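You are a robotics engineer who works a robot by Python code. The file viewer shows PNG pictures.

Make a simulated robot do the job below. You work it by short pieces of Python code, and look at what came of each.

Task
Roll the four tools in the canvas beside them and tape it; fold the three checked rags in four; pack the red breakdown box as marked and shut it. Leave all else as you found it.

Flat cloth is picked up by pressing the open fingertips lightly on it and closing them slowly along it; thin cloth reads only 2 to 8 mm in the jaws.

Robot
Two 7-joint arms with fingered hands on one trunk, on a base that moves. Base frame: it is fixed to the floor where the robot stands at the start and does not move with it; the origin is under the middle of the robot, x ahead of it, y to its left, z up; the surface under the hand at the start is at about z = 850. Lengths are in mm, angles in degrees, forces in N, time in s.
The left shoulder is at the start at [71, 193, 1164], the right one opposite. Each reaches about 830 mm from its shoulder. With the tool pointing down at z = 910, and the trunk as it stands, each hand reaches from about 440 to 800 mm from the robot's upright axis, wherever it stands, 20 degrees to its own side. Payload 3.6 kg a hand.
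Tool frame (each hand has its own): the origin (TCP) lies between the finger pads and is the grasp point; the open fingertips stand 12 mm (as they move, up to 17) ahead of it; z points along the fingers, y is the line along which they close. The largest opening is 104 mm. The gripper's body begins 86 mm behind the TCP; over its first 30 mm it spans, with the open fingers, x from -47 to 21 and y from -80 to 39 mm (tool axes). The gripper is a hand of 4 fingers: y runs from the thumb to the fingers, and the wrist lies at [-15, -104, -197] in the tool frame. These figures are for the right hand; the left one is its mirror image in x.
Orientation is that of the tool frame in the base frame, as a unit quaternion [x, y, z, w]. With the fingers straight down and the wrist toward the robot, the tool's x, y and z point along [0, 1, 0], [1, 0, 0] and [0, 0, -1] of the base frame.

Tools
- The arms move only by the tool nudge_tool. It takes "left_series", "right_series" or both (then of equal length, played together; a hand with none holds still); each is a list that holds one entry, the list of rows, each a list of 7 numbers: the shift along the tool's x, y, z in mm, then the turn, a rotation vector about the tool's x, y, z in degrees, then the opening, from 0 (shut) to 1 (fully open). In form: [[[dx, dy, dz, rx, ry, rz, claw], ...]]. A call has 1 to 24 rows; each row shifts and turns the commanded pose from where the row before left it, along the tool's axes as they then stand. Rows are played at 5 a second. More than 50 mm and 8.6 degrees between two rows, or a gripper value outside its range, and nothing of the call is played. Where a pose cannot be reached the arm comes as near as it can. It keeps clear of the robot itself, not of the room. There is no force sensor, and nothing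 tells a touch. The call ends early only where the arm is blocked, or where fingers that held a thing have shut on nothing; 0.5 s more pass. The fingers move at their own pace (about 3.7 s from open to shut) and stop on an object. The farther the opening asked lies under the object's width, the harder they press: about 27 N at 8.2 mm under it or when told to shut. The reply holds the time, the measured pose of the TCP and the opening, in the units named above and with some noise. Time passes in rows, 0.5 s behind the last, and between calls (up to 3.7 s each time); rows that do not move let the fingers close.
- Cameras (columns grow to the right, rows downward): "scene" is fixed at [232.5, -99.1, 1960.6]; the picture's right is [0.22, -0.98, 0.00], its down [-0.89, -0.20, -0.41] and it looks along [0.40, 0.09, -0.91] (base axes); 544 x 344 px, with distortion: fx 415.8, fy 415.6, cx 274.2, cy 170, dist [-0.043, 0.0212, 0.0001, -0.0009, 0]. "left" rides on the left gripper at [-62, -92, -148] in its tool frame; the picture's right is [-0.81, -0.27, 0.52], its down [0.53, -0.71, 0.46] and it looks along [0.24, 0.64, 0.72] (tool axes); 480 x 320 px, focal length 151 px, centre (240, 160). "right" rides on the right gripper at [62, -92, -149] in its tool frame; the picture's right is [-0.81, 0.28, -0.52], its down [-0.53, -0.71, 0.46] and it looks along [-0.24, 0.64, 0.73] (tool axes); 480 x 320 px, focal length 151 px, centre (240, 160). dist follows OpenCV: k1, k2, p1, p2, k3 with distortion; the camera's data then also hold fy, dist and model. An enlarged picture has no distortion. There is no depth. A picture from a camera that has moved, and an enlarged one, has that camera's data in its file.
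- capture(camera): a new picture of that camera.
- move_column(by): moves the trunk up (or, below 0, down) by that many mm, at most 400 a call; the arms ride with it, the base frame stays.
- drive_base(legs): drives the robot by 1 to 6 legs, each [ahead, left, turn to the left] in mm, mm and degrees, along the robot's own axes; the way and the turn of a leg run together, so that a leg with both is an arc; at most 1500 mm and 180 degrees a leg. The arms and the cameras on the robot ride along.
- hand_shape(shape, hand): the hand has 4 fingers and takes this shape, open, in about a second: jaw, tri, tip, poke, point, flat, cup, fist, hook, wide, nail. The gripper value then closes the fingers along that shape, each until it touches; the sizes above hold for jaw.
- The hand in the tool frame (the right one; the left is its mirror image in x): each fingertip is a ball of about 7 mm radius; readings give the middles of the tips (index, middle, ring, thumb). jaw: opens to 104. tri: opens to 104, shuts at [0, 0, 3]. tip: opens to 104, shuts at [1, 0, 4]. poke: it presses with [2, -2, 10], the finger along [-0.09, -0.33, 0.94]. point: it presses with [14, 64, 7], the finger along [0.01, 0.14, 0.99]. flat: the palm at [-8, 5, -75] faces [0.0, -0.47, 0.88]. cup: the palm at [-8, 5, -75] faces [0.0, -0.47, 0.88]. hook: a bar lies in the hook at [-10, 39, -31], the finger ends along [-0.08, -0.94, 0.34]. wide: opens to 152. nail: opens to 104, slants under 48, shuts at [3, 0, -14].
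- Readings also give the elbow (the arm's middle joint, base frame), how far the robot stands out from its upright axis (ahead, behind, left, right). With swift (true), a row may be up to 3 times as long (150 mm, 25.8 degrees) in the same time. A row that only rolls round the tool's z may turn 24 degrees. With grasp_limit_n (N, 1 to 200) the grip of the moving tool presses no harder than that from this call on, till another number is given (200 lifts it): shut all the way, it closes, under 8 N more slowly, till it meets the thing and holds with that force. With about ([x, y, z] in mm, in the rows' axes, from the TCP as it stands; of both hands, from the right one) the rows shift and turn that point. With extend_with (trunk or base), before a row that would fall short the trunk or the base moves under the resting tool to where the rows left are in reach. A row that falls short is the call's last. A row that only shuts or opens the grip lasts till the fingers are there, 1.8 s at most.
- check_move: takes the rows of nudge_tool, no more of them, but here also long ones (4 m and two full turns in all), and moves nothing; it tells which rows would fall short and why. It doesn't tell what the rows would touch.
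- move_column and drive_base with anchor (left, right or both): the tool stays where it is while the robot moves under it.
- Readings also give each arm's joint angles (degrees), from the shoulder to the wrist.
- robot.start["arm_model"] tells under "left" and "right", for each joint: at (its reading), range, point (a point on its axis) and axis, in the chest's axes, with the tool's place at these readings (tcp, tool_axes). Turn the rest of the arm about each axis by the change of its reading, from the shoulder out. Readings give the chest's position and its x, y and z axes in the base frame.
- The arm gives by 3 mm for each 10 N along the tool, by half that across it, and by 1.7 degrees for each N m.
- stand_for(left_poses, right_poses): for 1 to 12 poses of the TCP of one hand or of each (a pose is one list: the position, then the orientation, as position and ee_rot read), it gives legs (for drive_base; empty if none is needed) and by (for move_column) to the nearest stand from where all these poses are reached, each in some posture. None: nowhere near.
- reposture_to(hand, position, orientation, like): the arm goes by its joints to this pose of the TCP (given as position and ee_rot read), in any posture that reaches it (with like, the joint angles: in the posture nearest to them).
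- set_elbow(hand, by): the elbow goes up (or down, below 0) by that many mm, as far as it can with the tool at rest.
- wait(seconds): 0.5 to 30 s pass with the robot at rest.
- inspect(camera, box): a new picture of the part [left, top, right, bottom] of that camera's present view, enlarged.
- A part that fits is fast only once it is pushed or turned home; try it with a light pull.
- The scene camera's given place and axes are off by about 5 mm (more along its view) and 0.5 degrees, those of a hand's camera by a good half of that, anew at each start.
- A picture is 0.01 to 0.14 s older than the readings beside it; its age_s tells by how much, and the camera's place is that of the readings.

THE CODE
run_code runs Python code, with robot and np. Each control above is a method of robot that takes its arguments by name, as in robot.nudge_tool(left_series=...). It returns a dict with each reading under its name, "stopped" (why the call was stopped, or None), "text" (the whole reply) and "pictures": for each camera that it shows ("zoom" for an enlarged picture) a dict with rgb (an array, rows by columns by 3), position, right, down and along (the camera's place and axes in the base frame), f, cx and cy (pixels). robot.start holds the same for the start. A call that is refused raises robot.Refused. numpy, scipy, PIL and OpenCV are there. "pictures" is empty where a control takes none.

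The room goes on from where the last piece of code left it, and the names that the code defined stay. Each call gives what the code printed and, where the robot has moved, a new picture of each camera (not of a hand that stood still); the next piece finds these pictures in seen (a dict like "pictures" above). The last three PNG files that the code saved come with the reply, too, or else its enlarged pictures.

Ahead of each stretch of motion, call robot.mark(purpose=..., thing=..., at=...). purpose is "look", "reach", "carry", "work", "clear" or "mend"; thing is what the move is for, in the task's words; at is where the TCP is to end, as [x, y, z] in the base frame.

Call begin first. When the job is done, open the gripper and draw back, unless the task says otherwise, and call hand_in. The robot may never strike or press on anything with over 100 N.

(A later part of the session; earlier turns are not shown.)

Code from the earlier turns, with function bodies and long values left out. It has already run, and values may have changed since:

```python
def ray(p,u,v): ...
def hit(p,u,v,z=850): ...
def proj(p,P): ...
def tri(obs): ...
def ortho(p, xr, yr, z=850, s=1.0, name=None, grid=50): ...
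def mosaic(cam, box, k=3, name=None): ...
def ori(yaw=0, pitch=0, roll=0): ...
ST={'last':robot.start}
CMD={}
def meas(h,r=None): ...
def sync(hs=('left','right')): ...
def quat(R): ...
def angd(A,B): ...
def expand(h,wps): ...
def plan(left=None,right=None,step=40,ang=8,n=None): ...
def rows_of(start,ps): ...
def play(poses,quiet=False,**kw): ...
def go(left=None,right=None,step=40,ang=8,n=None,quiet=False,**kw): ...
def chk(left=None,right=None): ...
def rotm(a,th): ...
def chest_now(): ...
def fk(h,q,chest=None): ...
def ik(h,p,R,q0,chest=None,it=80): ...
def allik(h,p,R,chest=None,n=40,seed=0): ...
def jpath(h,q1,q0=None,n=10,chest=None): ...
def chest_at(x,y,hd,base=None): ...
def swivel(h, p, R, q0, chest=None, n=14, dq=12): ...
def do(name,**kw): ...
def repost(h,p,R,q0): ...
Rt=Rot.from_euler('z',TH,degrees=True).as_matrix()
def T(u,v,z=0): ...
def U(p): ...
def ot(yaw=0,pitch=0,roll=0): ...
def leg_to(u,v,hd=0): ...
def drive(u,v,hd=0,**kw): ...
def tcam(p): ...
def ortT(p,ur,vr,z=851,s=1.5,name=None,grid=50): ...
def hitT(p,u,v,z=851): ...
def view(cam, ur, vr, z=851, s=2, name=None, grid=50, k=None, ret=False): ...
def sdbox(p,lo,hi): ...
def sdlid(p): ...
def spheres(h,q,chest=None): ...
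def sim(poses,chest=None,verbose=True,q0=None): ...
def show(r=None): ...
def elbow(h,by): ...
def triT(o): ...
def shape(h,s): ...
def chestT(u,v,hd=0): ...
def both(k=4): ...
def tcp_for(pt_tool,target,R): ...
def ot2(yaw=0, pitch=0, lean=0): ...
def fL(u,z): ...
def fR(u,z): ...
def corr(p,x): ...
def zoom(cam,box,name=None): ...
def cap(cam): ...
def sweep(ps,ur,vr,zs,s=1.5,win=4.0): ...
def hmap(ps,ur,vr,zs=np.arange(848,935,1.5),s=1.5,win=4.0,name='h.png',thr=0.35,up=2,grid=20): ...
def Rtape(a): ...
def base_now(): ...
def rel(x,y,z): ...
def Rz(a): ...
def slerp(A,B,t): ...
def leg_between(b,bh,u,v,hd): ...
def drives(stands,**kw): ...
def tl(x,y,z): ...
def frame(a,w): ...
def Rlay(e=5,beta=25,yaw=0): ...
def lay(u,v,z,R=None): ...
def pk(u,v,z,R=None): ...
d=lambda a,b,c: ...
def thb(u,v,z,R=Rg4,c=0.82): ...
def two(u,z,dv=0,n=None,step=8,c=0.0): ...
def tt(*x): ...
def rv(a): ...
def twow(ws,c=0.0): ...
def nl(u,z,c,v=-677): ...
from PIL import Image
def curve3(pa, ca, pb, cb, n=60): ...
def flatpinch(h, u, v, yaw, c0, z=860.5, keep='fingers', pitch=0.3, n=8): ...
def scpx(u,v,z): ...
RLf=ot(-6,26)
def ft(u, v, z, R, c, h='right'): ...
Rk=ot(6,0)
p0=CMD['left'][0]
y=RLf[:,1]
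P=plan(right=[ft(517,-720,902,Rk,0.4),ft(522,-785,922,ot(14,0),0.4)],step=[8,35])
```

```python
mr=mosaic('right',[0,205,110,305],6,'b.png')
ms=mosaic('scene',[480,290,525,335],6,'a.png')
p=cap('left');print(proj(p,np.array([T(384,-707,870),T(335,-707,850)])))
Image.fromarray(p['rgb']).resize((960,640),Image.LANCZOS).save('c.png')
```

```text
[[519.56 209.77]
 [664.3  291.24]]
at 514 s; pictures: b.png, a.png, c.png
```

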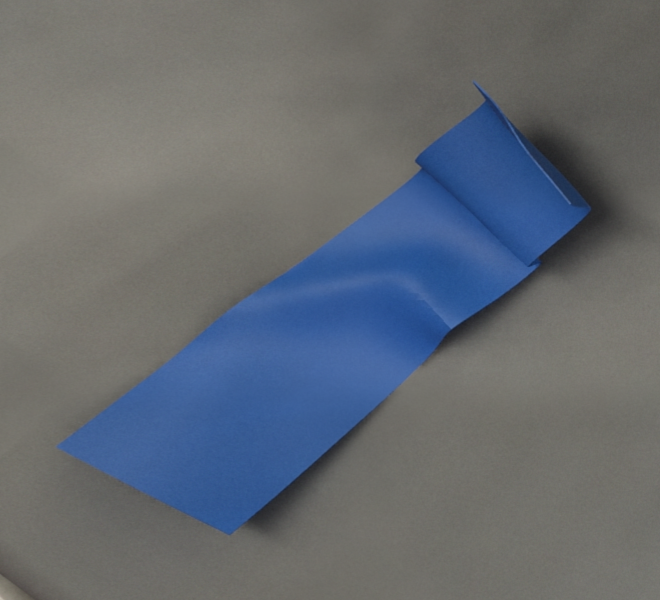

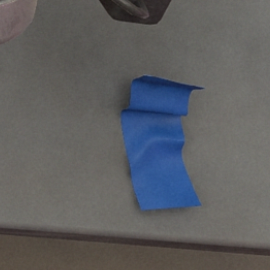

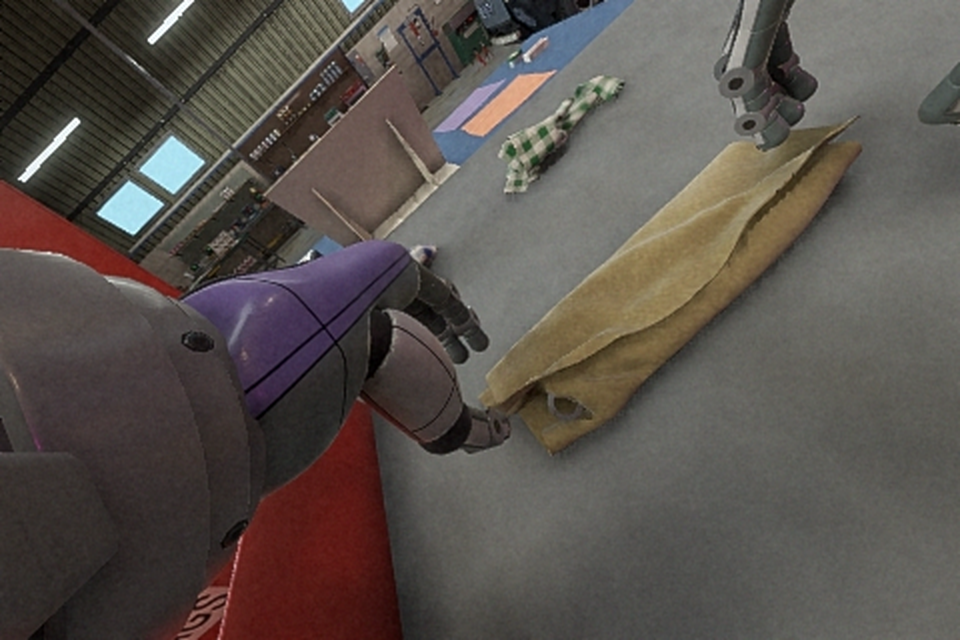

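```python
for nm,a,b in [('topL',(475,82),(145,76)),('topR',(570,204),(204,88)),('baseL',(488,100),(132,82)),('baseR',(590,208),(191,91)),('pleatL',(416,162),(129,108)),('pleatR',(527,265),(187,115)),('nearL',(58,447),(140,210)),('nearR',(231,534),(201,205))]:
    print(nm,triT([(mr,*a),(ms,*b)]))
for yaw in (-20,-10,0):
  for pit in (0,-10):
    print('L',yaw,pit)
    P=plan(left=[(T(400,-690,920),ot(yaw,pit),0.3),(T(384,-707,872),ot(yaw,pit),0.3)],right=[(T(500,-900,950),ot(20,0),0.4)])
    s=sim(P)
for yaw in (0,10):
  for pit in (0,-10,-20):
    print('R',yaw,pit)
    P=plan(right=[(T(400,-720,920),ot(yaw,pit),0.3),(T(384,-707,872),ot(yaw,pit),0.3)])
    s=sim(P)
```

```text
topL (array([ 384.72, -695.84,  875.56]), array([0.1, 0.1]))
topR (array([ 381.24, -718.94,  876.61]), array([0.1, 0.1]))
baseL (array([ 383.74, -696.02,  864.02]), array([0.2, 0.2]))
baseR (array([ 381.6 , -719.5 ,  865.13]), array([0.2, 0.2]))
pleatL (array([ 373.57, -695.86,  858.86]), array([0.1, 0.1]))
pleatR (array([ 372.37, -719.1 ,  859.88]), array([0., 0.]))
nearL (array([ 333.82, -697.1 ,  853.08]), array([0., 0.]))
nearR (array([ 337.17, -720.6 ,  856.95]), array([0., 0.]))
L -20 0
left rows 7 fail None {'box': (68, 'forearm', 6), 'lid': (217, 'palm', 0), 'table': (54, 'palm', 6)} q [104.56  26.81 -98.59 130.81  34.14 -89.5   94.23] elb [ 378.1  -382.21 1093.47]
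right rows 7 fail None {'box': (371, 'cam', 0), 'lid': (421, 'palm', 0), 'table': (112, 'palm', 0)} q [105.58  60.35 -77.73 110.29  69.71 -59.11  25.18] elb [  172.15 -1118.56  1133.56]
arm-arm 122 0
L -20 -10
left rows 7 fail None {'box': (85, 'forearm', 6), 'lid': (216, 'palm', 0), 'table': (50, 'palm', 6)} q [107.53  26.04 -96.34 124.66  48.71 -85.66  89.13] elb [ 382.69 -386.93 1108.99]
right rows 7 fail None {'box': (371, 'cam', 0), 'lid': (421, 'palm', 0), 'table': (112, 'palm', 0)} q [105.58  60.35 -77.73 110.29  69.71 -59.11  25.18] elb [  172.15 -1118.56  1133.56]
arm-arm 120 1
L -10 0
left rows 7 fail None {'box': (65, 'elbow', 6), 'lid': (217, 'palm', 0), 'table': (54, 'palm', 6)} q [103.85  23.04 -98.05 129.35  35.22 -97.52 103.43] elb [ 381.32 -402.25 1088.51]
right rows 7 fail None {'box': (371, 'cam', 0), 'lid': (421, 'palm', 0), 'table': (112, 'palm', 0)} q [105.58  60.35 -77.73 110.29  69.71 -59.11  25.18] elb [  172.15 -1118.56  1133.56]
arm-arm 117 1
L -10 -10
left rows 7 fail None {'box': (79, 'elbow', 6), 'lid': (216, 'palm', 0), 'table': (50, 'palm', 6)} q [106.49  23.78 -95.44 123.96  48.68 -91.85  98.77] elb [ 384.18 -398.92 1103.37]
right rows 7 fail None {'box': (371, 'cam', 0), 'lid': (421, 'palm', 0), 'table': (112, 'palm', 0)} q [105.58  60.35 -77.73 110.29  69.71 -59.11  25.18] elb [  172.15 -1118.56  1133.56]
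arm-arm 109 3
L 0 0
left rows 7 fail None {'box': (61, 'elbow', 6), 'lid': (217, 'palm', 0), 'table': (54, 'palm', 6)} q [ 102.9    19.39  -97.12  127.09   37.2  -104.86  112.09] elb [ 382.8  -421.9  1082.71]
right rows 7 fail None {'box': (371, 'cam', 0), 'lid': (421, 'palm', 0), 'table': (112, 'palm', 0)} q [105.58  60.35 -77.73 110.29  69.71 -59.11  25.18] elb [  172.15 -1118.56  1133.56]
arm-arm 107 2
L 0 -10
left rows 7 fail None {'box': (74, 'elbow', 6), 'lid': (215, 'palm', 0), 'table': (50, 'palm', 6)} q [105.32  21.45 -94.36 122.73  49.37 -97.8  108.  ] elb [ 385.01 -411.32 1097.16]
right rows 7 fail None {'box': (371, 'cam', 0), 'lid': (421, 'palm', 0), 'table': (112, 'palm', 0)} q [105.58  60.35 -77.73 110.29  69.71 -59.11  25.18] elb [  172.15 -1118.56  1133.56]
arm-arm 95 4
R 0 0
right rows 5 fail None {'box': (238, 'cam', 4), 'lid': (394, 'palm', 1), 'table': (54, 'palm', 4)} q [ 95.24  31.36 -89.96 133.49  30.32 -95.89  89.95] elb [  270.4  -1011.11  1056.69]
arm-arm 71 2
R 0 -10
right rows 5 fail None {'box': (236, 'cam', 4), 'lid': (389, 'palm', 2), 'table': (50, 'palm', 4)} q [ 98.04  30.68 -87.   127.58  44.68 -93.22  86.15] elb [  277.89 -1008.74  1070.38]
arm-arm 52 3
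R 0 -20
right rows 6 fail None {'box': (235, 'cam', 5), 'lid': (383, 'palm', 3), 'table': (45, 'palm', 5)} q [100.11  29.35 -85.23 120.18  57.38 -91.66  81.06] elb [  285.16 -1003.08  1079.96]
arm-arm 33 4
R 10 0
right rows 5 fail None {'box': (257, 'cam', 4), 'lid': (392, 'palm', 1), 'table': (54, 'palm', 4)} q [ 95.1   35.19 -89.26 134.17  31.17 -87.46  79.92] elb [  258.89 -1028.22  1060.27]
arm-arm 89 2
R 10 -10
right rows 5 fail None {'box': (249, 'cam', 4), 'lid': (384, 'palm', 2), 'table': (50, 'palm', 4)} q [ 98.59  32.96 -87.18 127.77  45.9  -87.1   75.96] elb [  272.09 -1019.21  1074.7 ]
arm-arm 67 3
R 10 -20
right rows 5 fail None {'box': (243, 'cam', 4), 'lid': (377, 'palm', 3), 'table': (45, 'palm', 4)} q [101.    30.22 -85.97 119.91  58.67 -87.69  70.93] elb [  283.92 -1007.27  1084.43]
arm-arm 44 3
at 514 s; pictures: none, as the robot has not moved
```

```python
Rtp=ot(2,-4)
def tp(u,v,z,R,c): return (T(u,v,z)-R@np.array([1,0,4.]),R,c)
robot.mark(purpose='reach',thing='tape strip',at=list(map(float,tp(384,-707,870,Rtp,0.2)[0])))
go(right=[(T(440,-755,940),ot(9,-2),0.4)],quiet=True)
shape('right','tip')
P=plan(right=[tp(392,-712,925,Rtp,0.5),tp(384.5,-707,895,Rtp,0.22)],n=[4,4])
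s=sim(P);play(P)
mr=mosaic('right',[170,130,290,250],6,'b.png')
ms=mosaic('scene',[465,280,535,340],6,'a.png')
```

```text
right tip 93.7 [[-0.4, 58.3, 2.0], [-9.2, -4.4, -44.7], [-24.5, -7.3, -51.9], [0.2, -58.5, 1.6]]
right rows 8 fail None {'box': (248, 'cam', 7), 'lid': (393, 'palm', 6), 'table': (80, 'palm', 7)} q [ 99.04  31.7  -85.43 132.92  40.98 -95.72  86.19] elb [  276.63 -1013.89  1076.59]
arm-arm 69 4
left uv [ 519.22 -557.21  931.9 ] err [-0.78 -1.21 -0.1 ] 0.2 w 39.9 q [111  58 -93 127  38 -68  74] elb [ 303.81 -238.11 1142.  ]
right uv [ 383.58 -707.72  898.6 ] err [-1.23  0.27 -0.39] 0.5 w 24.8 q [ 99  32 -85 133  41 -95  86] elb [  276.37 -1014.74  1076.  ]
t 518.1 base [ -12.4  -641.05] -7.5 chest [  39.98 -647.15 1175.5 ] stopped None
at 518 s; pictures: scene, right, b.png, a.png
```

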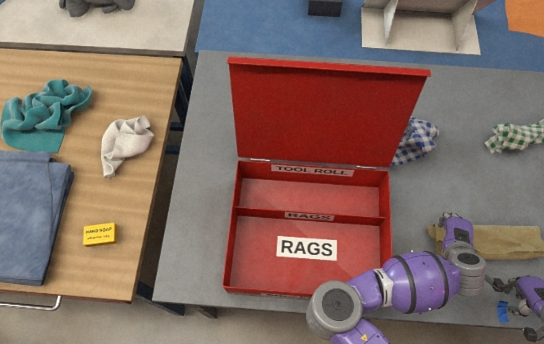

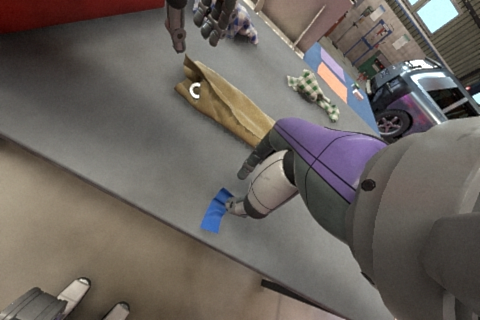

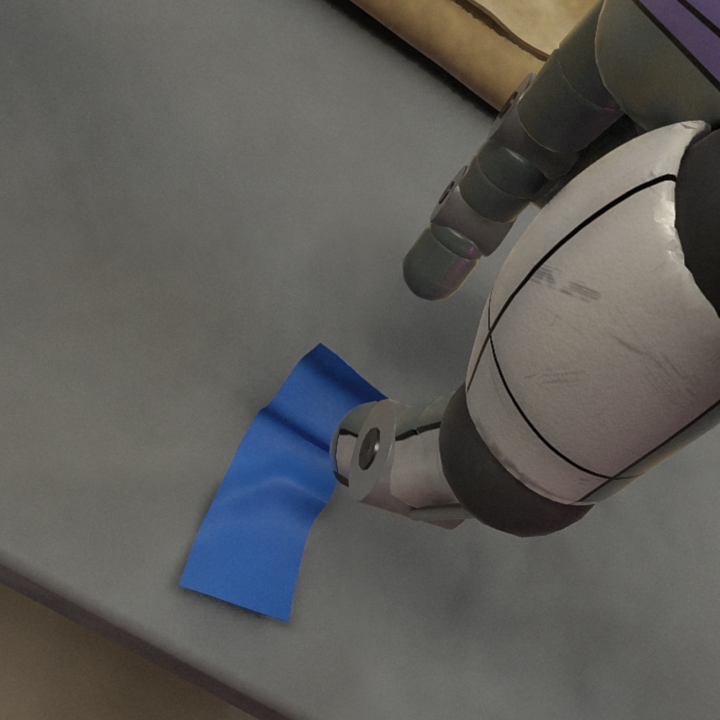

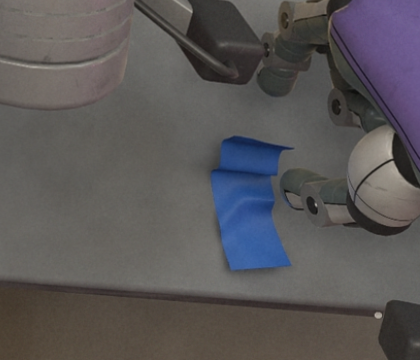

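```python
X,e=triT([(mr,320,344),(ms,238,136)]);print(X,e)
assert abs(X[0]-384.7)<3 and abs(X[1]+696)<4 and abs(X[2]-875.5)<4
go(right=[tp(384.3,-707,870.5,Rtp,0.22)],step=9,quiet=True,grasp_limit_n=15)
go(right=[tp(384.3,-707,870.5,Rtp,0.0)],n=1,grasp_limit_n=15)
mr=mosaic('right',[170,130,290,250],6,'b.png')
ms=mosaic('scene',[465,280,535,340],6,'a.png')
```

```text
[ 383.98 -695.58  877.27] [0.7 0.7]
left uv [ 519.2  -557.31  931.9 ] err [-0.8  -1.31 -0.1 ] 0.2 w 39.9 q [111  58 -93 127  38 -68  74] elb [ 303.81 -238.11 1142.  ]
right uv [ 383.69 -708.34  874.2 ] err [-0.92 -0.35 -0.29] 0.5 w 0.0 q [ 97  32 -89 132  37 -93  87] elb [  271.13 -1015.97  1066.  ]
t 521.5 base [ -12.4  -641.05] -7.5 chest [  39.96 -647.25 1175.7 ] stopped None
at 522 s; pictures: scene, right, b.png, a.png
```

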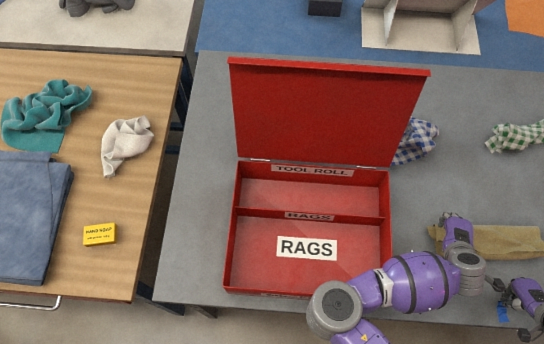

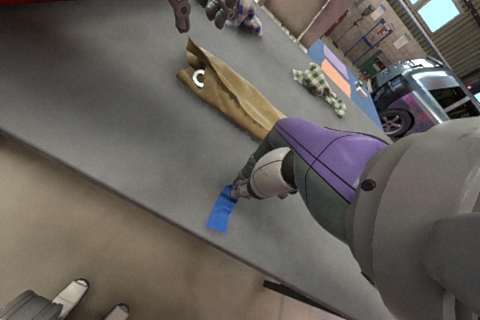

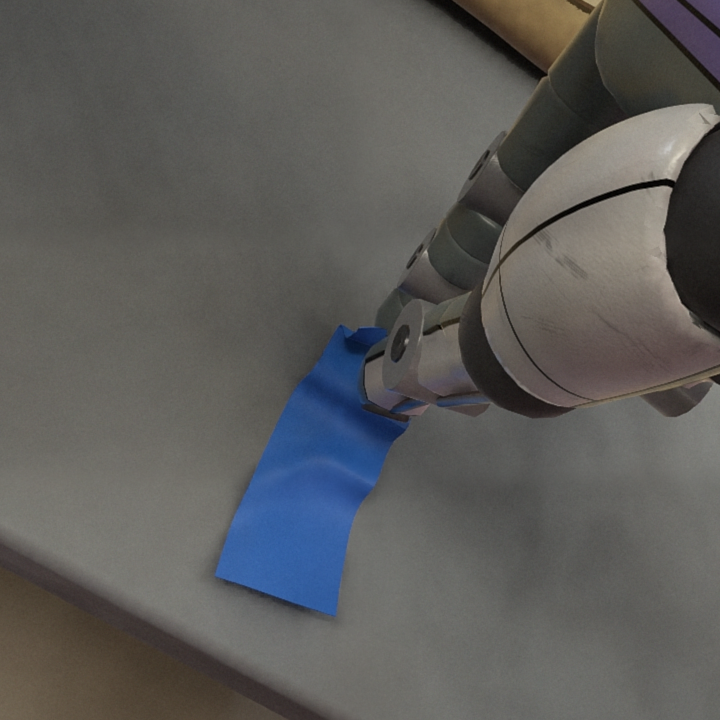

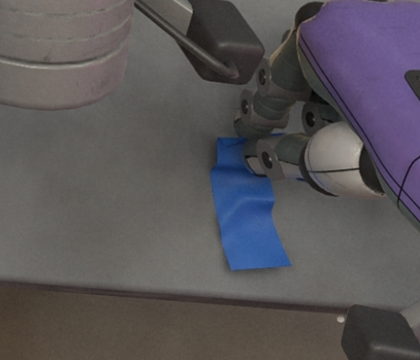

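```python
robot.mark(purpose='carry',thing='tape strip',at=list(map(float,tp(545,-690,890,Rtp,0)[0])))
P=plan(right=[tp(380,-707,884,Rtp,0),tp(371,-707,898,ot(2,-6),0),tp(364,-707,914,ot(2,-8),0),tp(364,-707,930,ot(2,-8),0)],step=5)
s=sim(P);play(P,grasp_limit_n=15)
mr=mosaic('right',[150,130,290,270],6,'b.png')
ms=mosaic('scene',[465,280,535,340],6,'a.png')
```

```text
right rows 15 fail None {'box': (243, 'cam', 0), 'lid': (395, 'palm', 0), 'table': (60, 'palm', 0)} q [ 103.18   30.91  -80.67  135.35   52.35 -100.32   87.64] elb [  285.2  -1011.34  1097.15]
arm-arm 77 1
left uv [ 519.2  -557.31  931.8 ] err [-0.8  -1.31 -0.2 ] 0.2 w 39.9 q [111  58 -93 127  38 -68  74] elb [ 303.81 -238.11 1142.  ]
right uv [ 363.51 -708.02  933.7 ] err [-1.08 -0.04 -0.26] 0.4 w 0.0 q [ 103   31  -81  136   52 -100   88] elb [  284.73 -1012.97  1098.  ]
t 525.0 base [ -12.4  -641.05] -7.5 chest [  39.96 -647.25 1175.9 ] stopped None
at 528 s; pictures: scene, right, b.png, a.png
```

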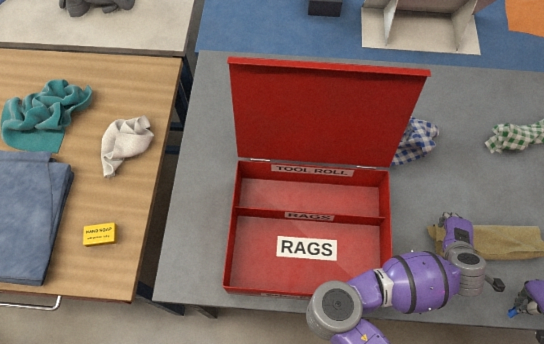

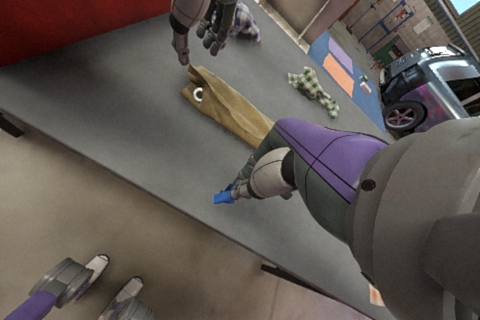

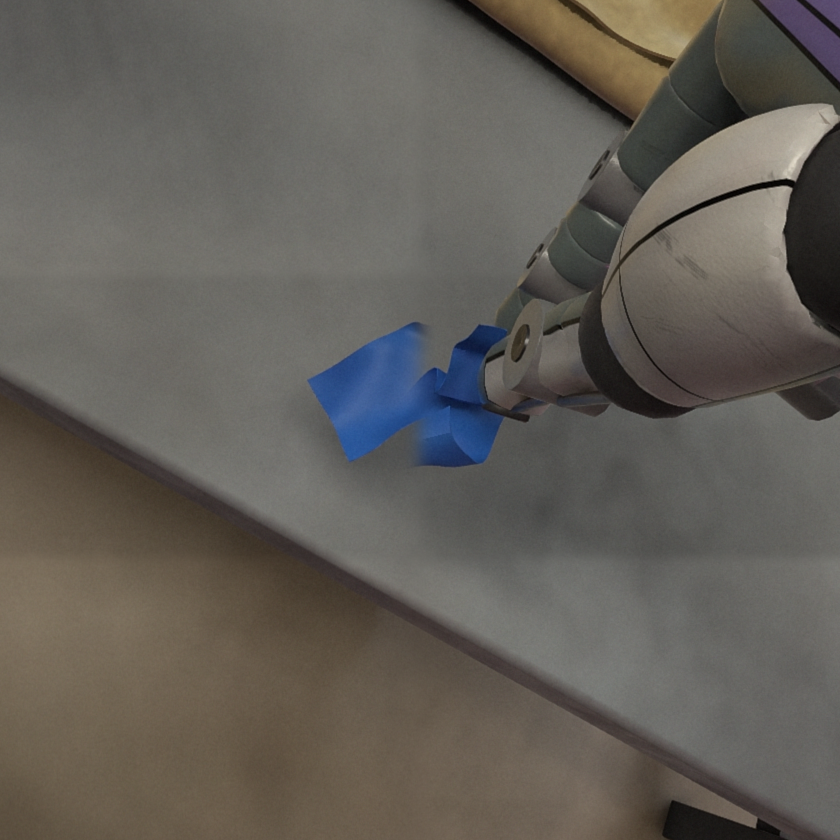

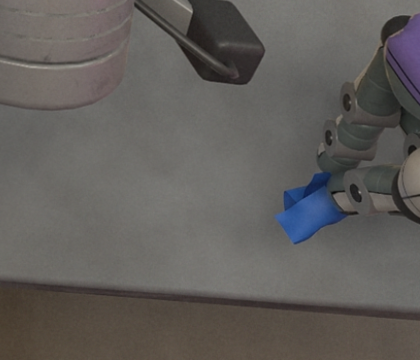

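```python
z1=robot.inspect(camera='right',box=[190,165,270,218])['pictures']['zoom']
z2=robot.inspect(camera='right',box=[190,165,270,218])['pictures']['zoom']
z3=robot.inspect(camera='scene',box=[480,285,544,328])['pictures']['zoom']
print(z1['rgb'].shape,z3['rgb'].shape)
Image.fromarray(np.vstack([z1['rgb'],z2['rgb']])).resize((720,960)).save('b.png');Image.fromarray(z3['rgb']).save('a.png')
```

```text
(320, 480, 3) (346, 544, 3)
at 528 s; pictures: b.png, a.png
```

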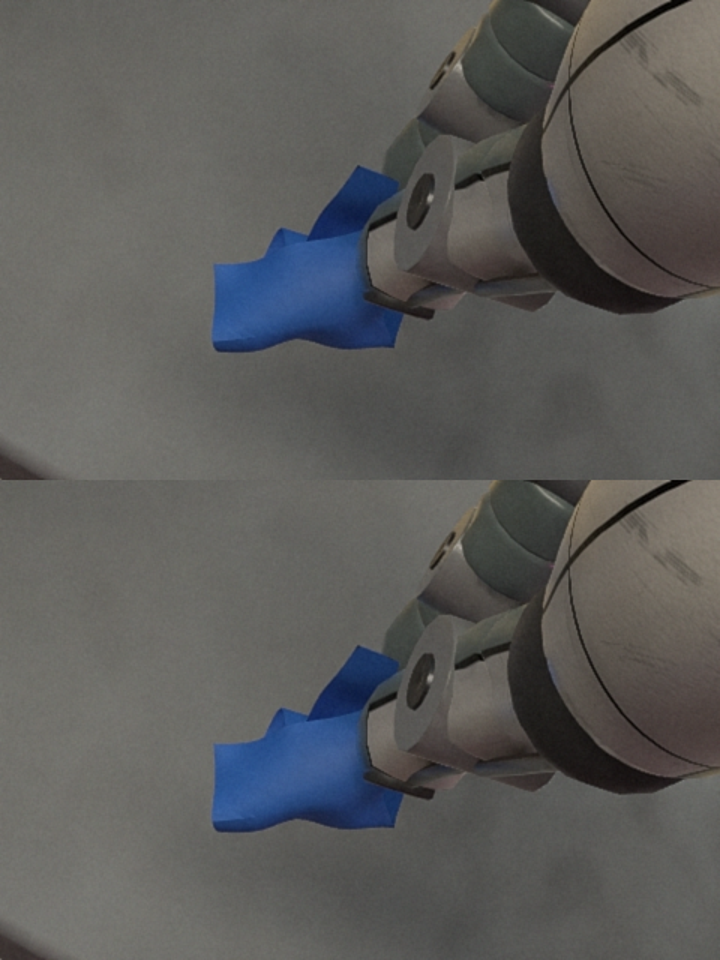

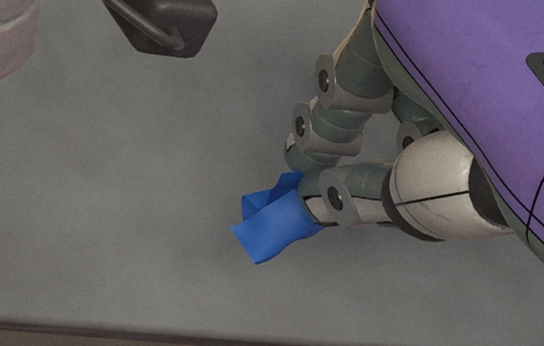

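```python
P=plan(right=[tp(465,-700,932,ot(6,-4),0)],step=15)
s=sim(P);play(P,grasp_limit_n=15)
def zat(cam,X,hw=40,name=None):
    p=cap(cam);c=proj(p,np.array([X]))[0];H,W=p['rgb'].shape[:2]
    hh=hw*H/W
    l=float(np.clip(c[0]-hw,0,W-2*hw));t=float(np.clip(c[1]-hh,0,H-2*hh))
    z=robot.inspect(camera=cam,box=[int(l),int(t),int(l+2*hw),int(t+2*hh)])['pictures']['zoom']
    if name: Image.fromarray(z['rgb']).resize((z['rgb'].shape[1]*2,z['rgb'].shape[0]*2),Image.LANCZOS).save(name)
    return z
X=T(458,-695,920)
zr=zat('right',X,40,'b.png');zl=zat('left',X,48,'c.png');zs=zat('scene',X,32,'a.png')
```

```text
right rows 7 fail None {'box': (255, 'cam', 5), 'lid': (338, 'palm', 6), 'table': (114, 'palm', 0)} q [105.25  28.59 -80.78 116.8   49.58 -87.4   71.59] elb [  294.14 -1000.89  1106.14]
arm-arm 25 6
left uv [ 519.19 -557.4   931.9 ] err [-0.81 -1.4  -0.1 ] 0.2 w 39.9 q [111  58 -93 127  38 -68  74] elb [ 303.81 -238.11 1142.  ]
right uv [ 464.62 -700.86  935.8 ] err [-0.76  0.11 -0.19] 0.2 w 0.0 q [105  28 -81 117  50 -88  72] elb [  293.76 -1000.07  1106.  ]
t 530.0 base [ -12.4  -641.05] -7.5 chest [  39.96 -647.25 1175.9 ] stopped None
at 530 s; pictures: scene, right, b.png, c.png, a.png
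```

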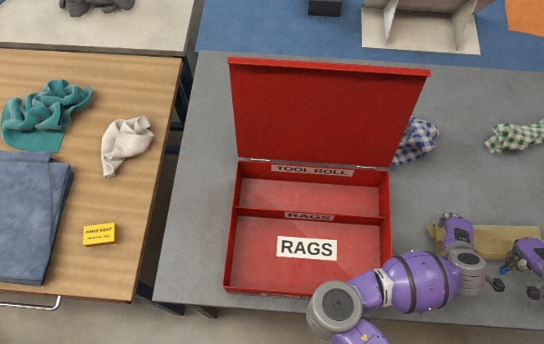

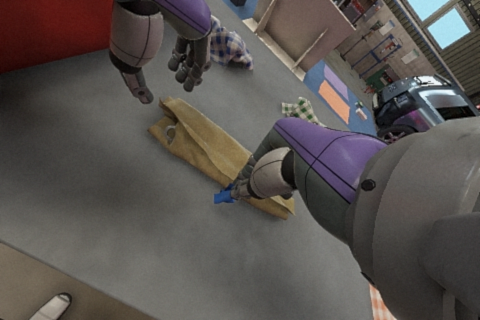

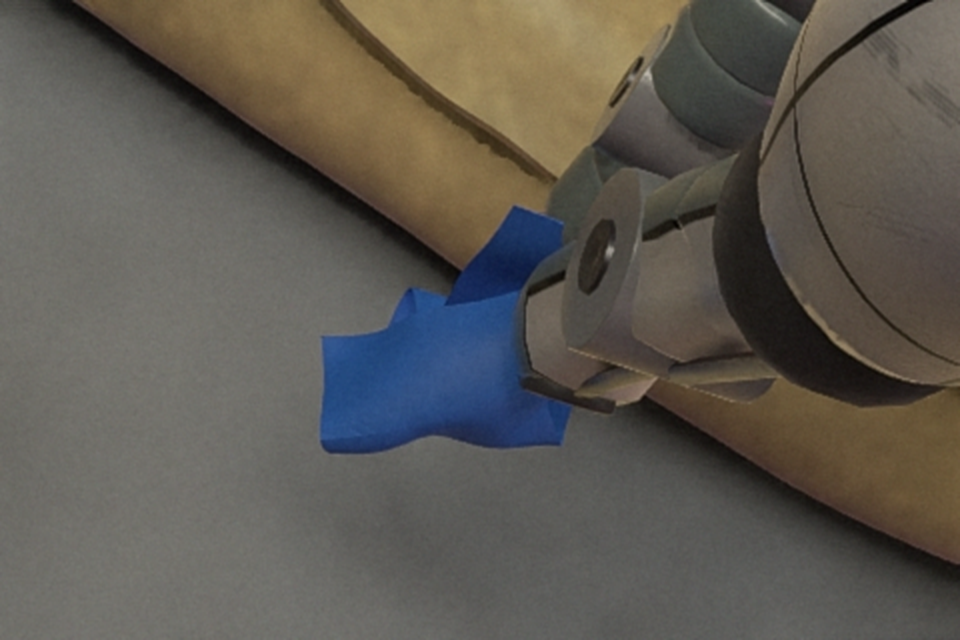

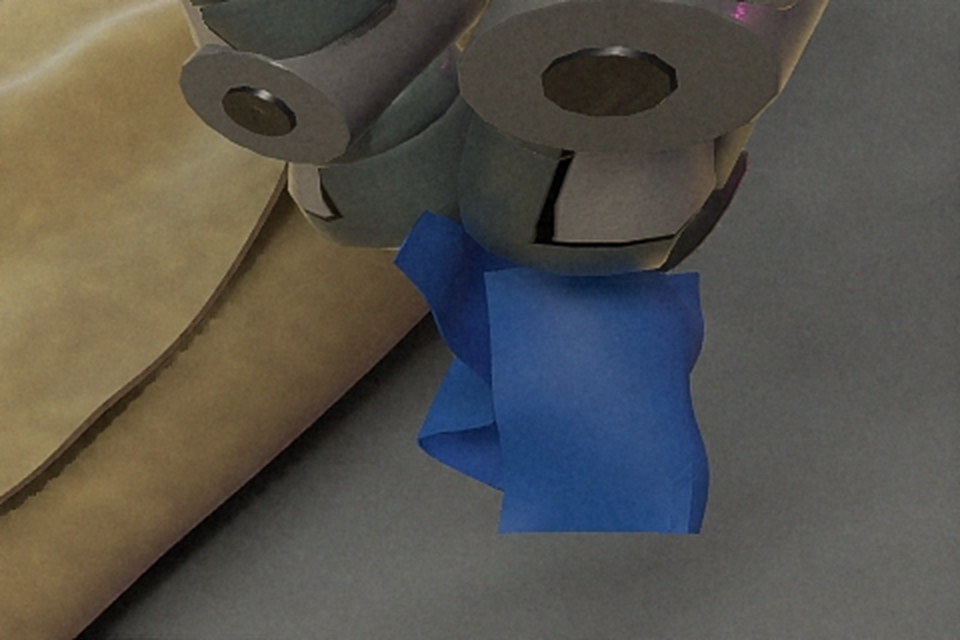

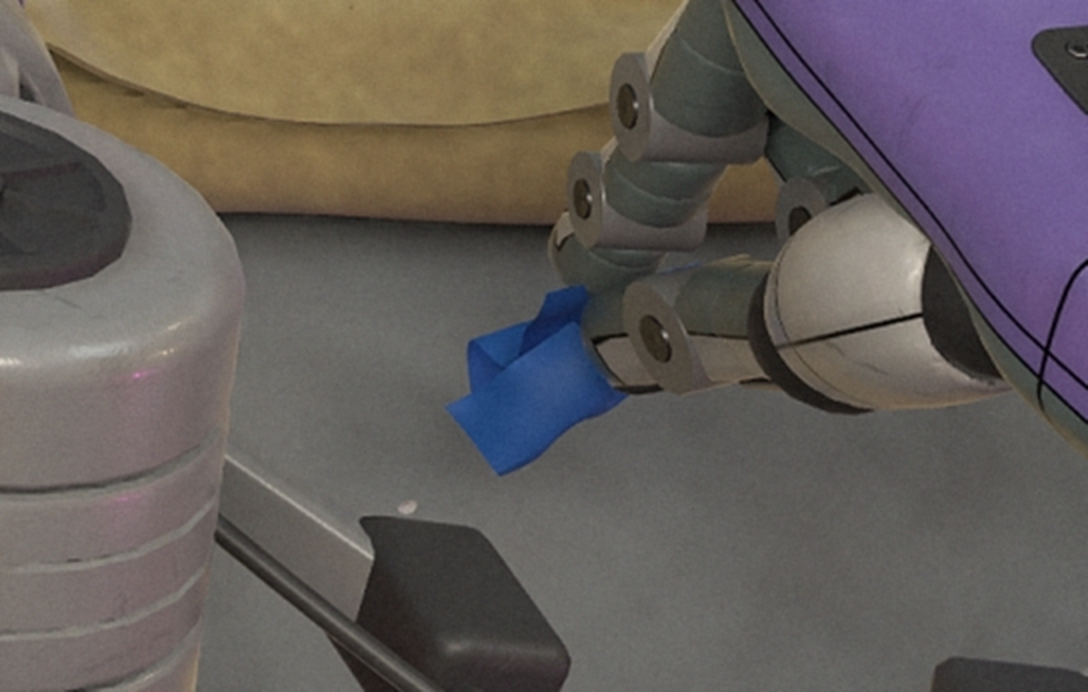

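```python
def t3(*o): return triT([(p,x/2-0.25,y/2-0.25) for p,x,y in o])
print('A',t3((zr,514,206),(zl,427,211),(zs,547,292)))
print('A2',t3((zr,514,206),(zl,396,262),(zs,547,292)))
print('C',t3((zr,410,290),(zl,420,442),(zs,469,342)))
print('D',t3((zr,322,336),(zl,500,532),(zs,446,407)))
print('E',t3((zr,323,445),(zl,698,532),(zs,500,474)))
print('F',t3((zr,562,444),(zl,699,273),(zs,627,395)))
print('G',t3((zl,485,273),(zs,580,322)))
print('H',t3((zr,445,298),(zl,455,358),(zs,525,325)))
print(ST['last']['right_fingertips'] if 'right_fingertips' in ST['last'] else [k for k in ST['last']])
print(U(zl['position']),U(zr['position']))
```

```text
A (array([ 460.6 , -685.86,  941.73]), array([0.7, 3. , 2.4]))
A2 (array([ 462.86, -687.42,  935.47]), array([1.5, 2.8, 1.6]))
C (array([ 460.25, -687.58,  911.68]), array([1.5, 2.7, 1.3]))
D (array([ 449.58, -681.45,  913.52]), array([1.4, 2.8, 1.4]))
E (array([ 439.42, -686.65,  916.11]), array([1.4, 2.8, 1.4]))
F (array([ 453.19, -708.23,  917.29]), array([1.8, 2.4, 0.8]))
G (array([ 465.87, -706.55,  910.46]), array([0.5, 0.5]))
H (array([ 459.96, -690.76,  920.05]), array([1.6, 2.4, 3. ]))
[[1.1, 6.3, 4.7], [-9.4, -2.3, -58.8], [-25.3, -4.2, -65.3], [-1.3, -5.9, 4.5]]
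[ 394.66 -590.35 1066.2 ] [ 377.56 -647.24 1090.  ]
at 530 s; pictures: none, as the robot has not moved
```

```python
for ln in (-40,40):
    R=ot2(6,-4,ln);print(ln,np.round(R[:,2]@Rt,2))
ln=40 if (ot2(6,-4,40)[:,2]@Rt)[1]>0 else -40
Rlk=ot2(6,-4,ln)
robot.mark(purpose='look',thing='tape strip',at=list(map(float,tp(480,-700,932,Rlk,0)[0])))
P=plan(right=[tp(480,-700,932,Rlk,0)],step=15)
s=sim(P)
```

```text
-40 [ 0.01 -0.64 -0.76]
40 [-0.12  0.63 -0.76]
right rows 5 fail None {'box': (277, 'cam', 0), 'lid': (344, 'palm', 0), 'table': (92, 'palm', 4)} q [ 87.7   45.32 -67.87 113.37  64.04 -48.65  66.1 ] elb [  213.87 -1069.66  1054.49]
arm-arm 46 0
at 530 s; pictures: none, as the robot has not moved
```

```python
play(P,grasp_limit_n=15)
X=T(472,-688,920)
zr=zat('right',X,40,'b.png');zl=zat('left',X,48,'c.png');zs=zat('scene',X,32,'a.png')
```

```text
left uv [ 519.2  -557.31  932.  ] err [-0.8  -1.31  0.  ] 0.2 w 39.9 q [111  58 -93 127  38 -68  74] elb [ 303.81 -238.11 1142.  ]
right uv [ 479.67 -703.03  934.  ] err [-0.85  0.27 -0.42] 0.4 w 0.0 q [ 88  45 -68 113  64 -48  66] elb [  213.41 -1069.94  1054.  ]
t 531.4 base [ -12.41 -641.15] -7.5 chest [  40.06 -647.27 1175.5 ] stopped None
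at 532 s; pictures: scene, right, b.png, c.png, a.png
```

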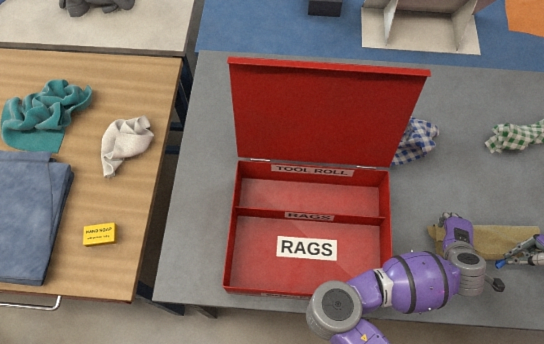

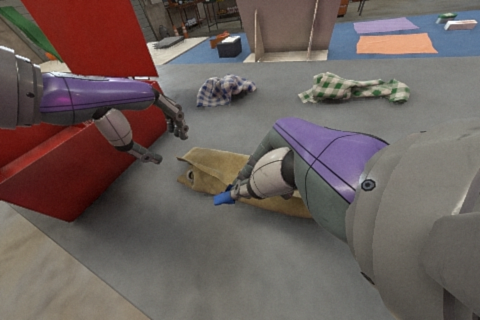

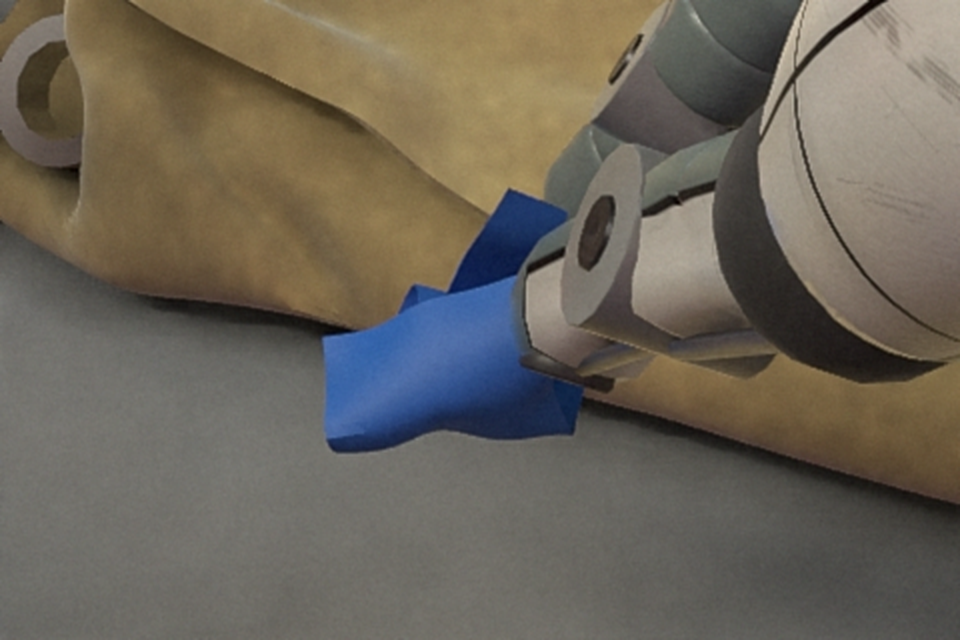

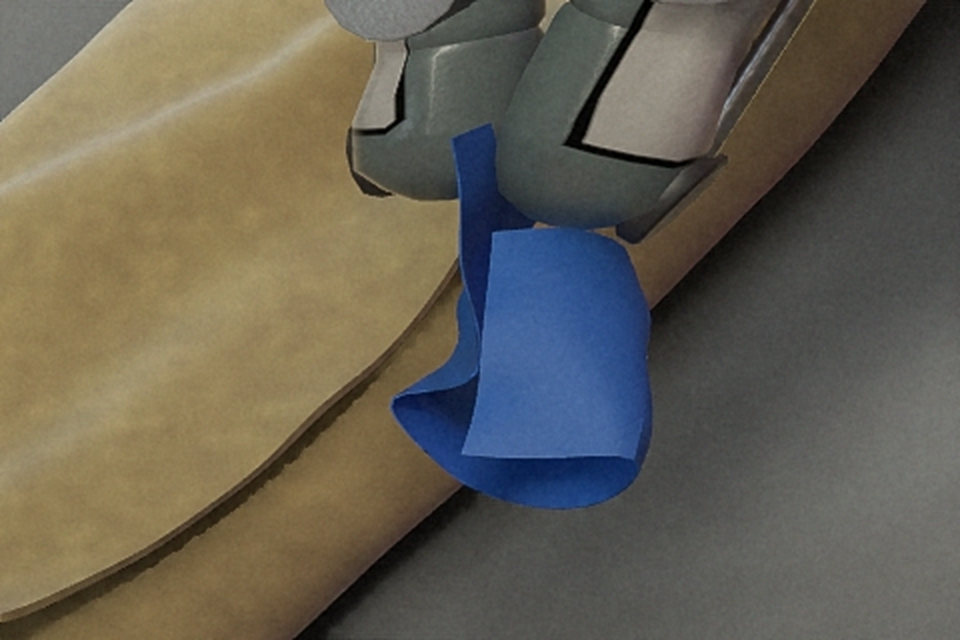

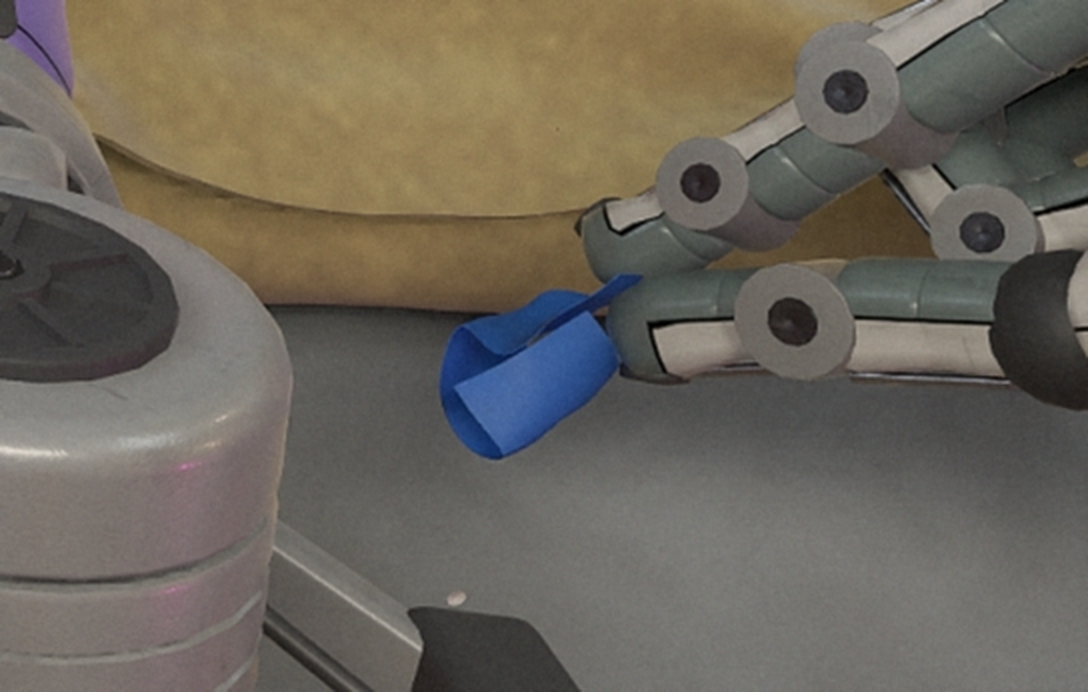

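```python
pm,Rm=meas('right')[:2]
def toTool(Xt): return Rm.T@(T(*Xt)-pm)
pts={'A':[(zl,490,124),(zr,511,189),(zs,640,276)],'C':[(zl,392,403),(zr,414,286),(zs,465,323)],'D':[(zl,463,455),(zr,323,337),(zs,455,386)],'E':[(zl,637,458),(zr,328,440),(zs,500,457)],'F':[(zl,615,240),(zr,575,433),(zs,615,365)],'G':[(zl,492,232),(zs,590,312)],'N2':[(zl,540,507),(zs,446,405)],'H':[(zl,478,372),(zs,505,355)]}
TP={}
for k,o in pts.items():
    X,e=t3(*o);TP[k]=toTool(X);
    o2=[q for q in o if q[0] is not zl]
    print(k,np.round(X,1),e,'tool',np.round(TP[k],1), np.round(toTool(t3(*o2)[0]),1) if len(o2)>1 else '')
```

```text
A [ 477.8 -693.   941.4] [3.4 1.8 1.9] tool [12.5 -1.3  0.9] [13.9 -0.3 -0.5]
C [ 474.7 -677.4  919.4] [2.5 1.2 1.5] tool [10.5 -1.1 28. ] [11.4 -0.4 26.7]
D [ 464.2 -672.5  923.7] [2.4 1.4 1.1] tool [ 17.4 -11.2  29.1] [ 18.1 -10.4  28.1]
E [ 454.2 -678.3  923.4] [2.3 1.5 0.8] tool [ 13.2 -21.8  26.9] [ 13.7 -20.8  26.4]
F [ 469.  -700.2  919.1] [0.7 2.9 2.4] tool [-7.  -9.3 14.4] [-7.6 -9.1 15.3]
G [ 479.6 -698.9  917.4] [0.3 0.3] tool [-7.5  1.5 15.3] 
N2 [ 473.7 -696.6  875.8] [0.5 0.5] tool [-32.2  -1.4  49.2] 
H [ 474.5 -690.   907.7] [0.2 0.2] tool [-6.7 -1.9 29. ]
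at 532 s; pictures: none, as the robot has not moved
```

```python
Rla=ot2(-5,0,20)
robot.mark(purpose='work',thing='tape strip (stick it across the seam)',at=list(map(float,T(538,-694,892))))
P=plan(right=[(T(509,-704,918),Rla,0),(T(509,-704,900),Rla,0)],step=[10,5])
s=sim(P)
```

```text
right rows 8 fail None {'box': (282, 'cam', 7), 'lid': (344, 'palm', 7), 'table': (74, 'palm', 7)} q [ 92.17  34.87 -75.05 112.75  39.17 -69.35  81.61] elb [  256.59 -1027.39  1052.93]
arm-arm 61 6
at 532 s; pictures: none, as the robot has not moved
```

```python
play(P,grasp_limit_n=15)
X=T(503,-690,885)
zr=zat('right',X,40,'b.png');zl=zat('left',X,40,'c.png');zs=zat('scene',X,32,'a.png')
```

```text
left uv [ 519.2  -557.31  931.9 ] err [-0.8  -1.31 -0.1 ] 0.2 w 39.9 q [111  58 -93 127  38 -68  74] elb [ 303.81 -238.11 1142.  ]
right uv [ 507.99 -703.67  900.2 ] err [-1.01  0.33  0.2 ] 0.2 w 0.0 q [ 91  35 -74 113  39 -70  81] elb [  255.34 -1026.73  1049.  ]
t 533.5 base [ -12.4  -641.05] -7.5 chest [  39.98 -647.15 1175.5 ] stopped None
at 534 s; pictures: scene, right, b.png, c.png, a.png
```

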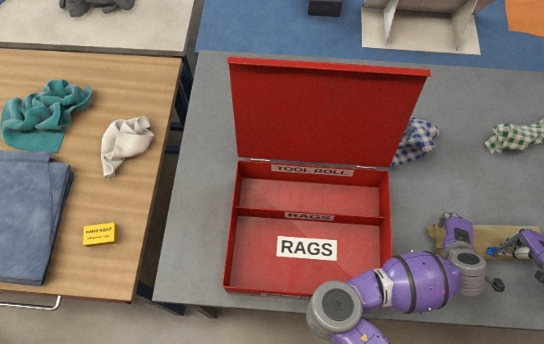

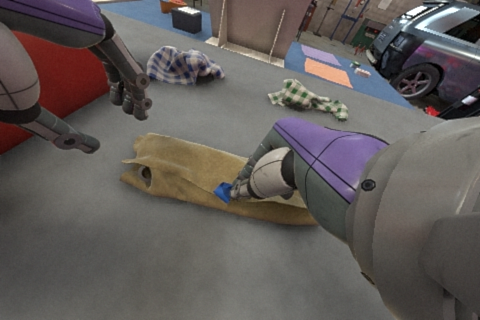

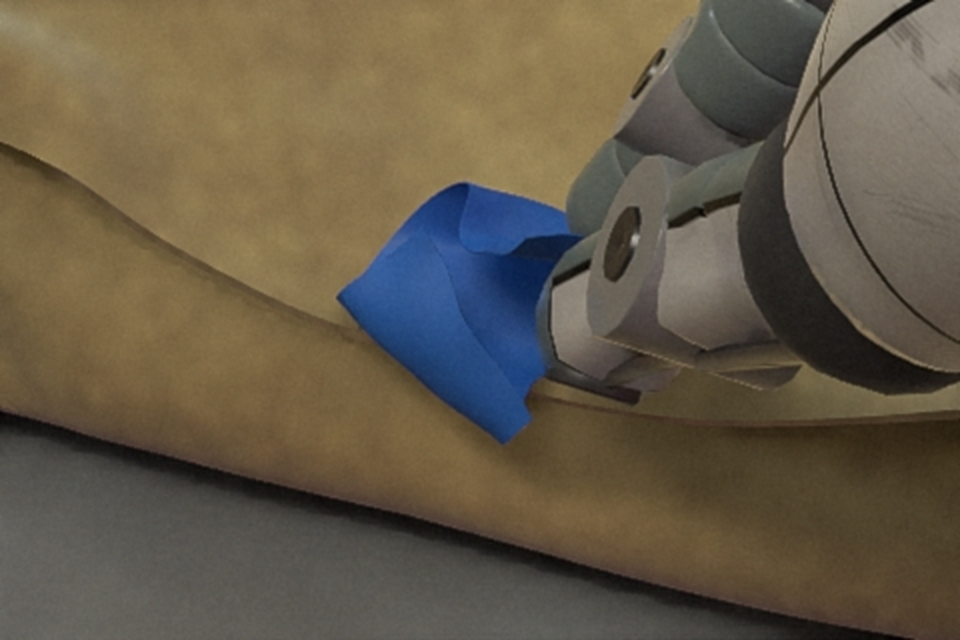

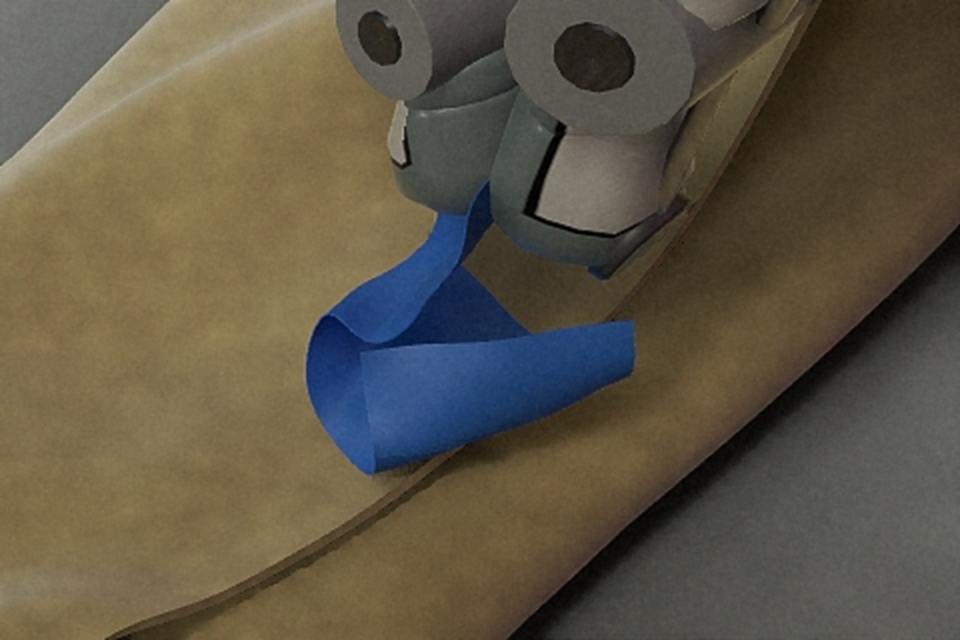

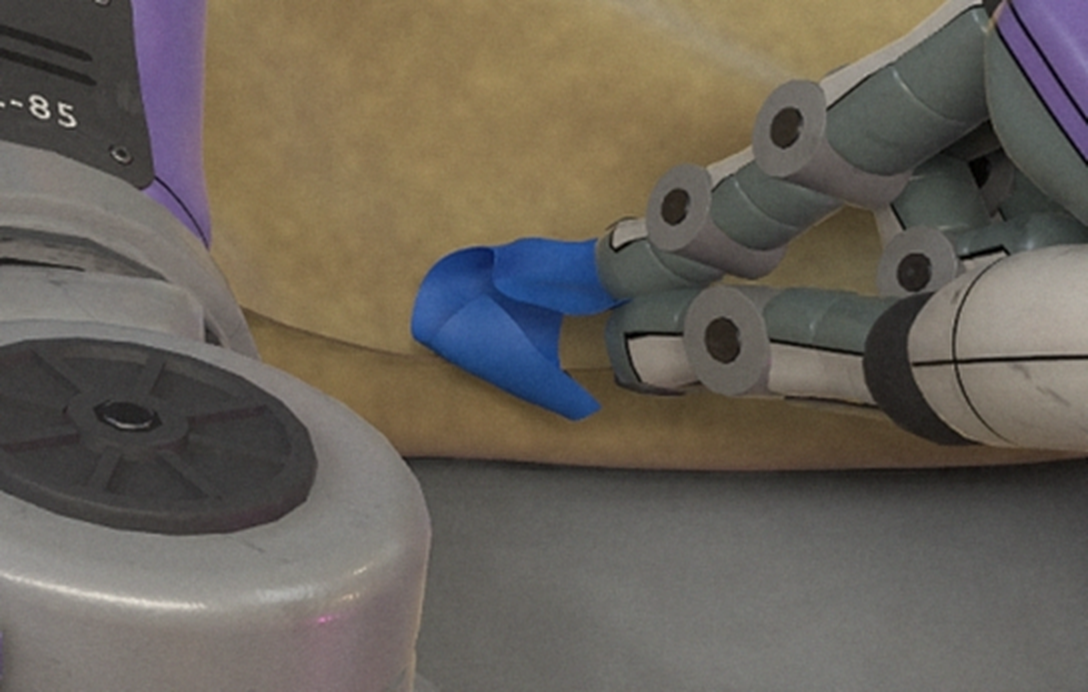

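```python
for k,o in {'N1L':[(zl,372,473),(zr,337,297),(zs,413,335)],'N1R':[(zl,633,372),(zr,505,443),(zs,578,419)],'N0L':[(zl,361,351),(zr,430,238),(zs,487,295)],'N0R':[(zl,632,321),(zr,532,422),(zs,600,407)],'CL':[(zl,328,315),(zr,467,183),(zs,493,247)]}.items():
    X,e=t3(*o);X2,e2=t3(*o[1:]);print(k,np.round(X,1),e,np.round(X2,1),e2)
for x,y in ((150,225),(340,322),(600,405),(800,425)): print('seam',hitT(zr,x/2,y/2,878))
for x,y in ((100,437),(400,515),(700,590)): print('wall',hitT(zr,x/2,y/2,864))
```

```text
N1L [ 506.  -673.6  876.1] [2.6 1.5 1.3] [ 506.5 -673.   878.2] [0.2 0.2]
N1R [ 493.4 -695.3  879.9] [2.7 1.6 1.5] [ 493.5 -694.5  883.6] [0.2 0.2]
N0L [ 511.3 -681.4  885.5] [1.7 1.1 0.9] [ 511.4 -681.   887.5] [0.2 0.2]
N0R [ 494.5 -697.2  884.7] [2.3 1.4 1.1] [ 494.8 -696.4  887.1] [0.1 0.1]
CL [ 518.9 -683.8  884.8] [2.6 1.6 1.3] [ 519.2 -683.   887.4] [0.3 0.3]
seam [ 508.44 -651.2   878.  ]
seam [ 503.67 -674.16  878.  ]
seam [ 502.71 -703.52  878.  ]
seam [ 506.88 -725.43  878.  ]
wall [ 489.86 -652.74  864.  ]
wall [ 490.56 -686.21  864.  ]
wall [ 491.6  -720.17  864.  ]
at 534 s; pictures: none, as the robot has not moved
```

```python
robot.mark(purpose='mend',thing='tape strip',at=list(map(float,T(516,-700,924))))
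P=plan(right=[(T(516,-701,924),ot2(-5,0,14),0)],step=4)
s=sim(P);play(P,grasp_limit_n=15)
X=T(506,-690,898)
zr=zat('right',X,40,'b.png');zl=zat('left',X,44,'c.png');zs=zat('scene',X,32,'a.png')
```

```text
right rows 7 fail None {'box': (271, 'cam', 6), 'lid': (333, 'palm', 6), 'table': (78, 'palm', 0)} q [ 96.65  30.64 -74.51 111.02  41.54 -77.79  79.06] elb [  277.13 -1009.41  1068.9 ]
arm-arm 47 6
left uv [ 519.2  -557.31  931.9 ] err [-0.8  -1.31 -0.1 ] 0.2 w 39.9 q [111  58 -93 127  38 -68  74] elb [ 303.81 -238.11 1142.  ]
right uv [ 515.29 -700.23  923.6 ] err [-0.71  0.77 -0.4 ] 0.2 w 0.0 q [ 97  31 -75 111  42 -77  80] elb [  277.12 -1009.79  1071.  ]
t 535.6 base [ -12.4  -641.05] -7.5 chest [  39.86 -647.24 1176.1 ] stopped None
at 536 s; pictures: scene, right, b.png, c.png, a.png
```

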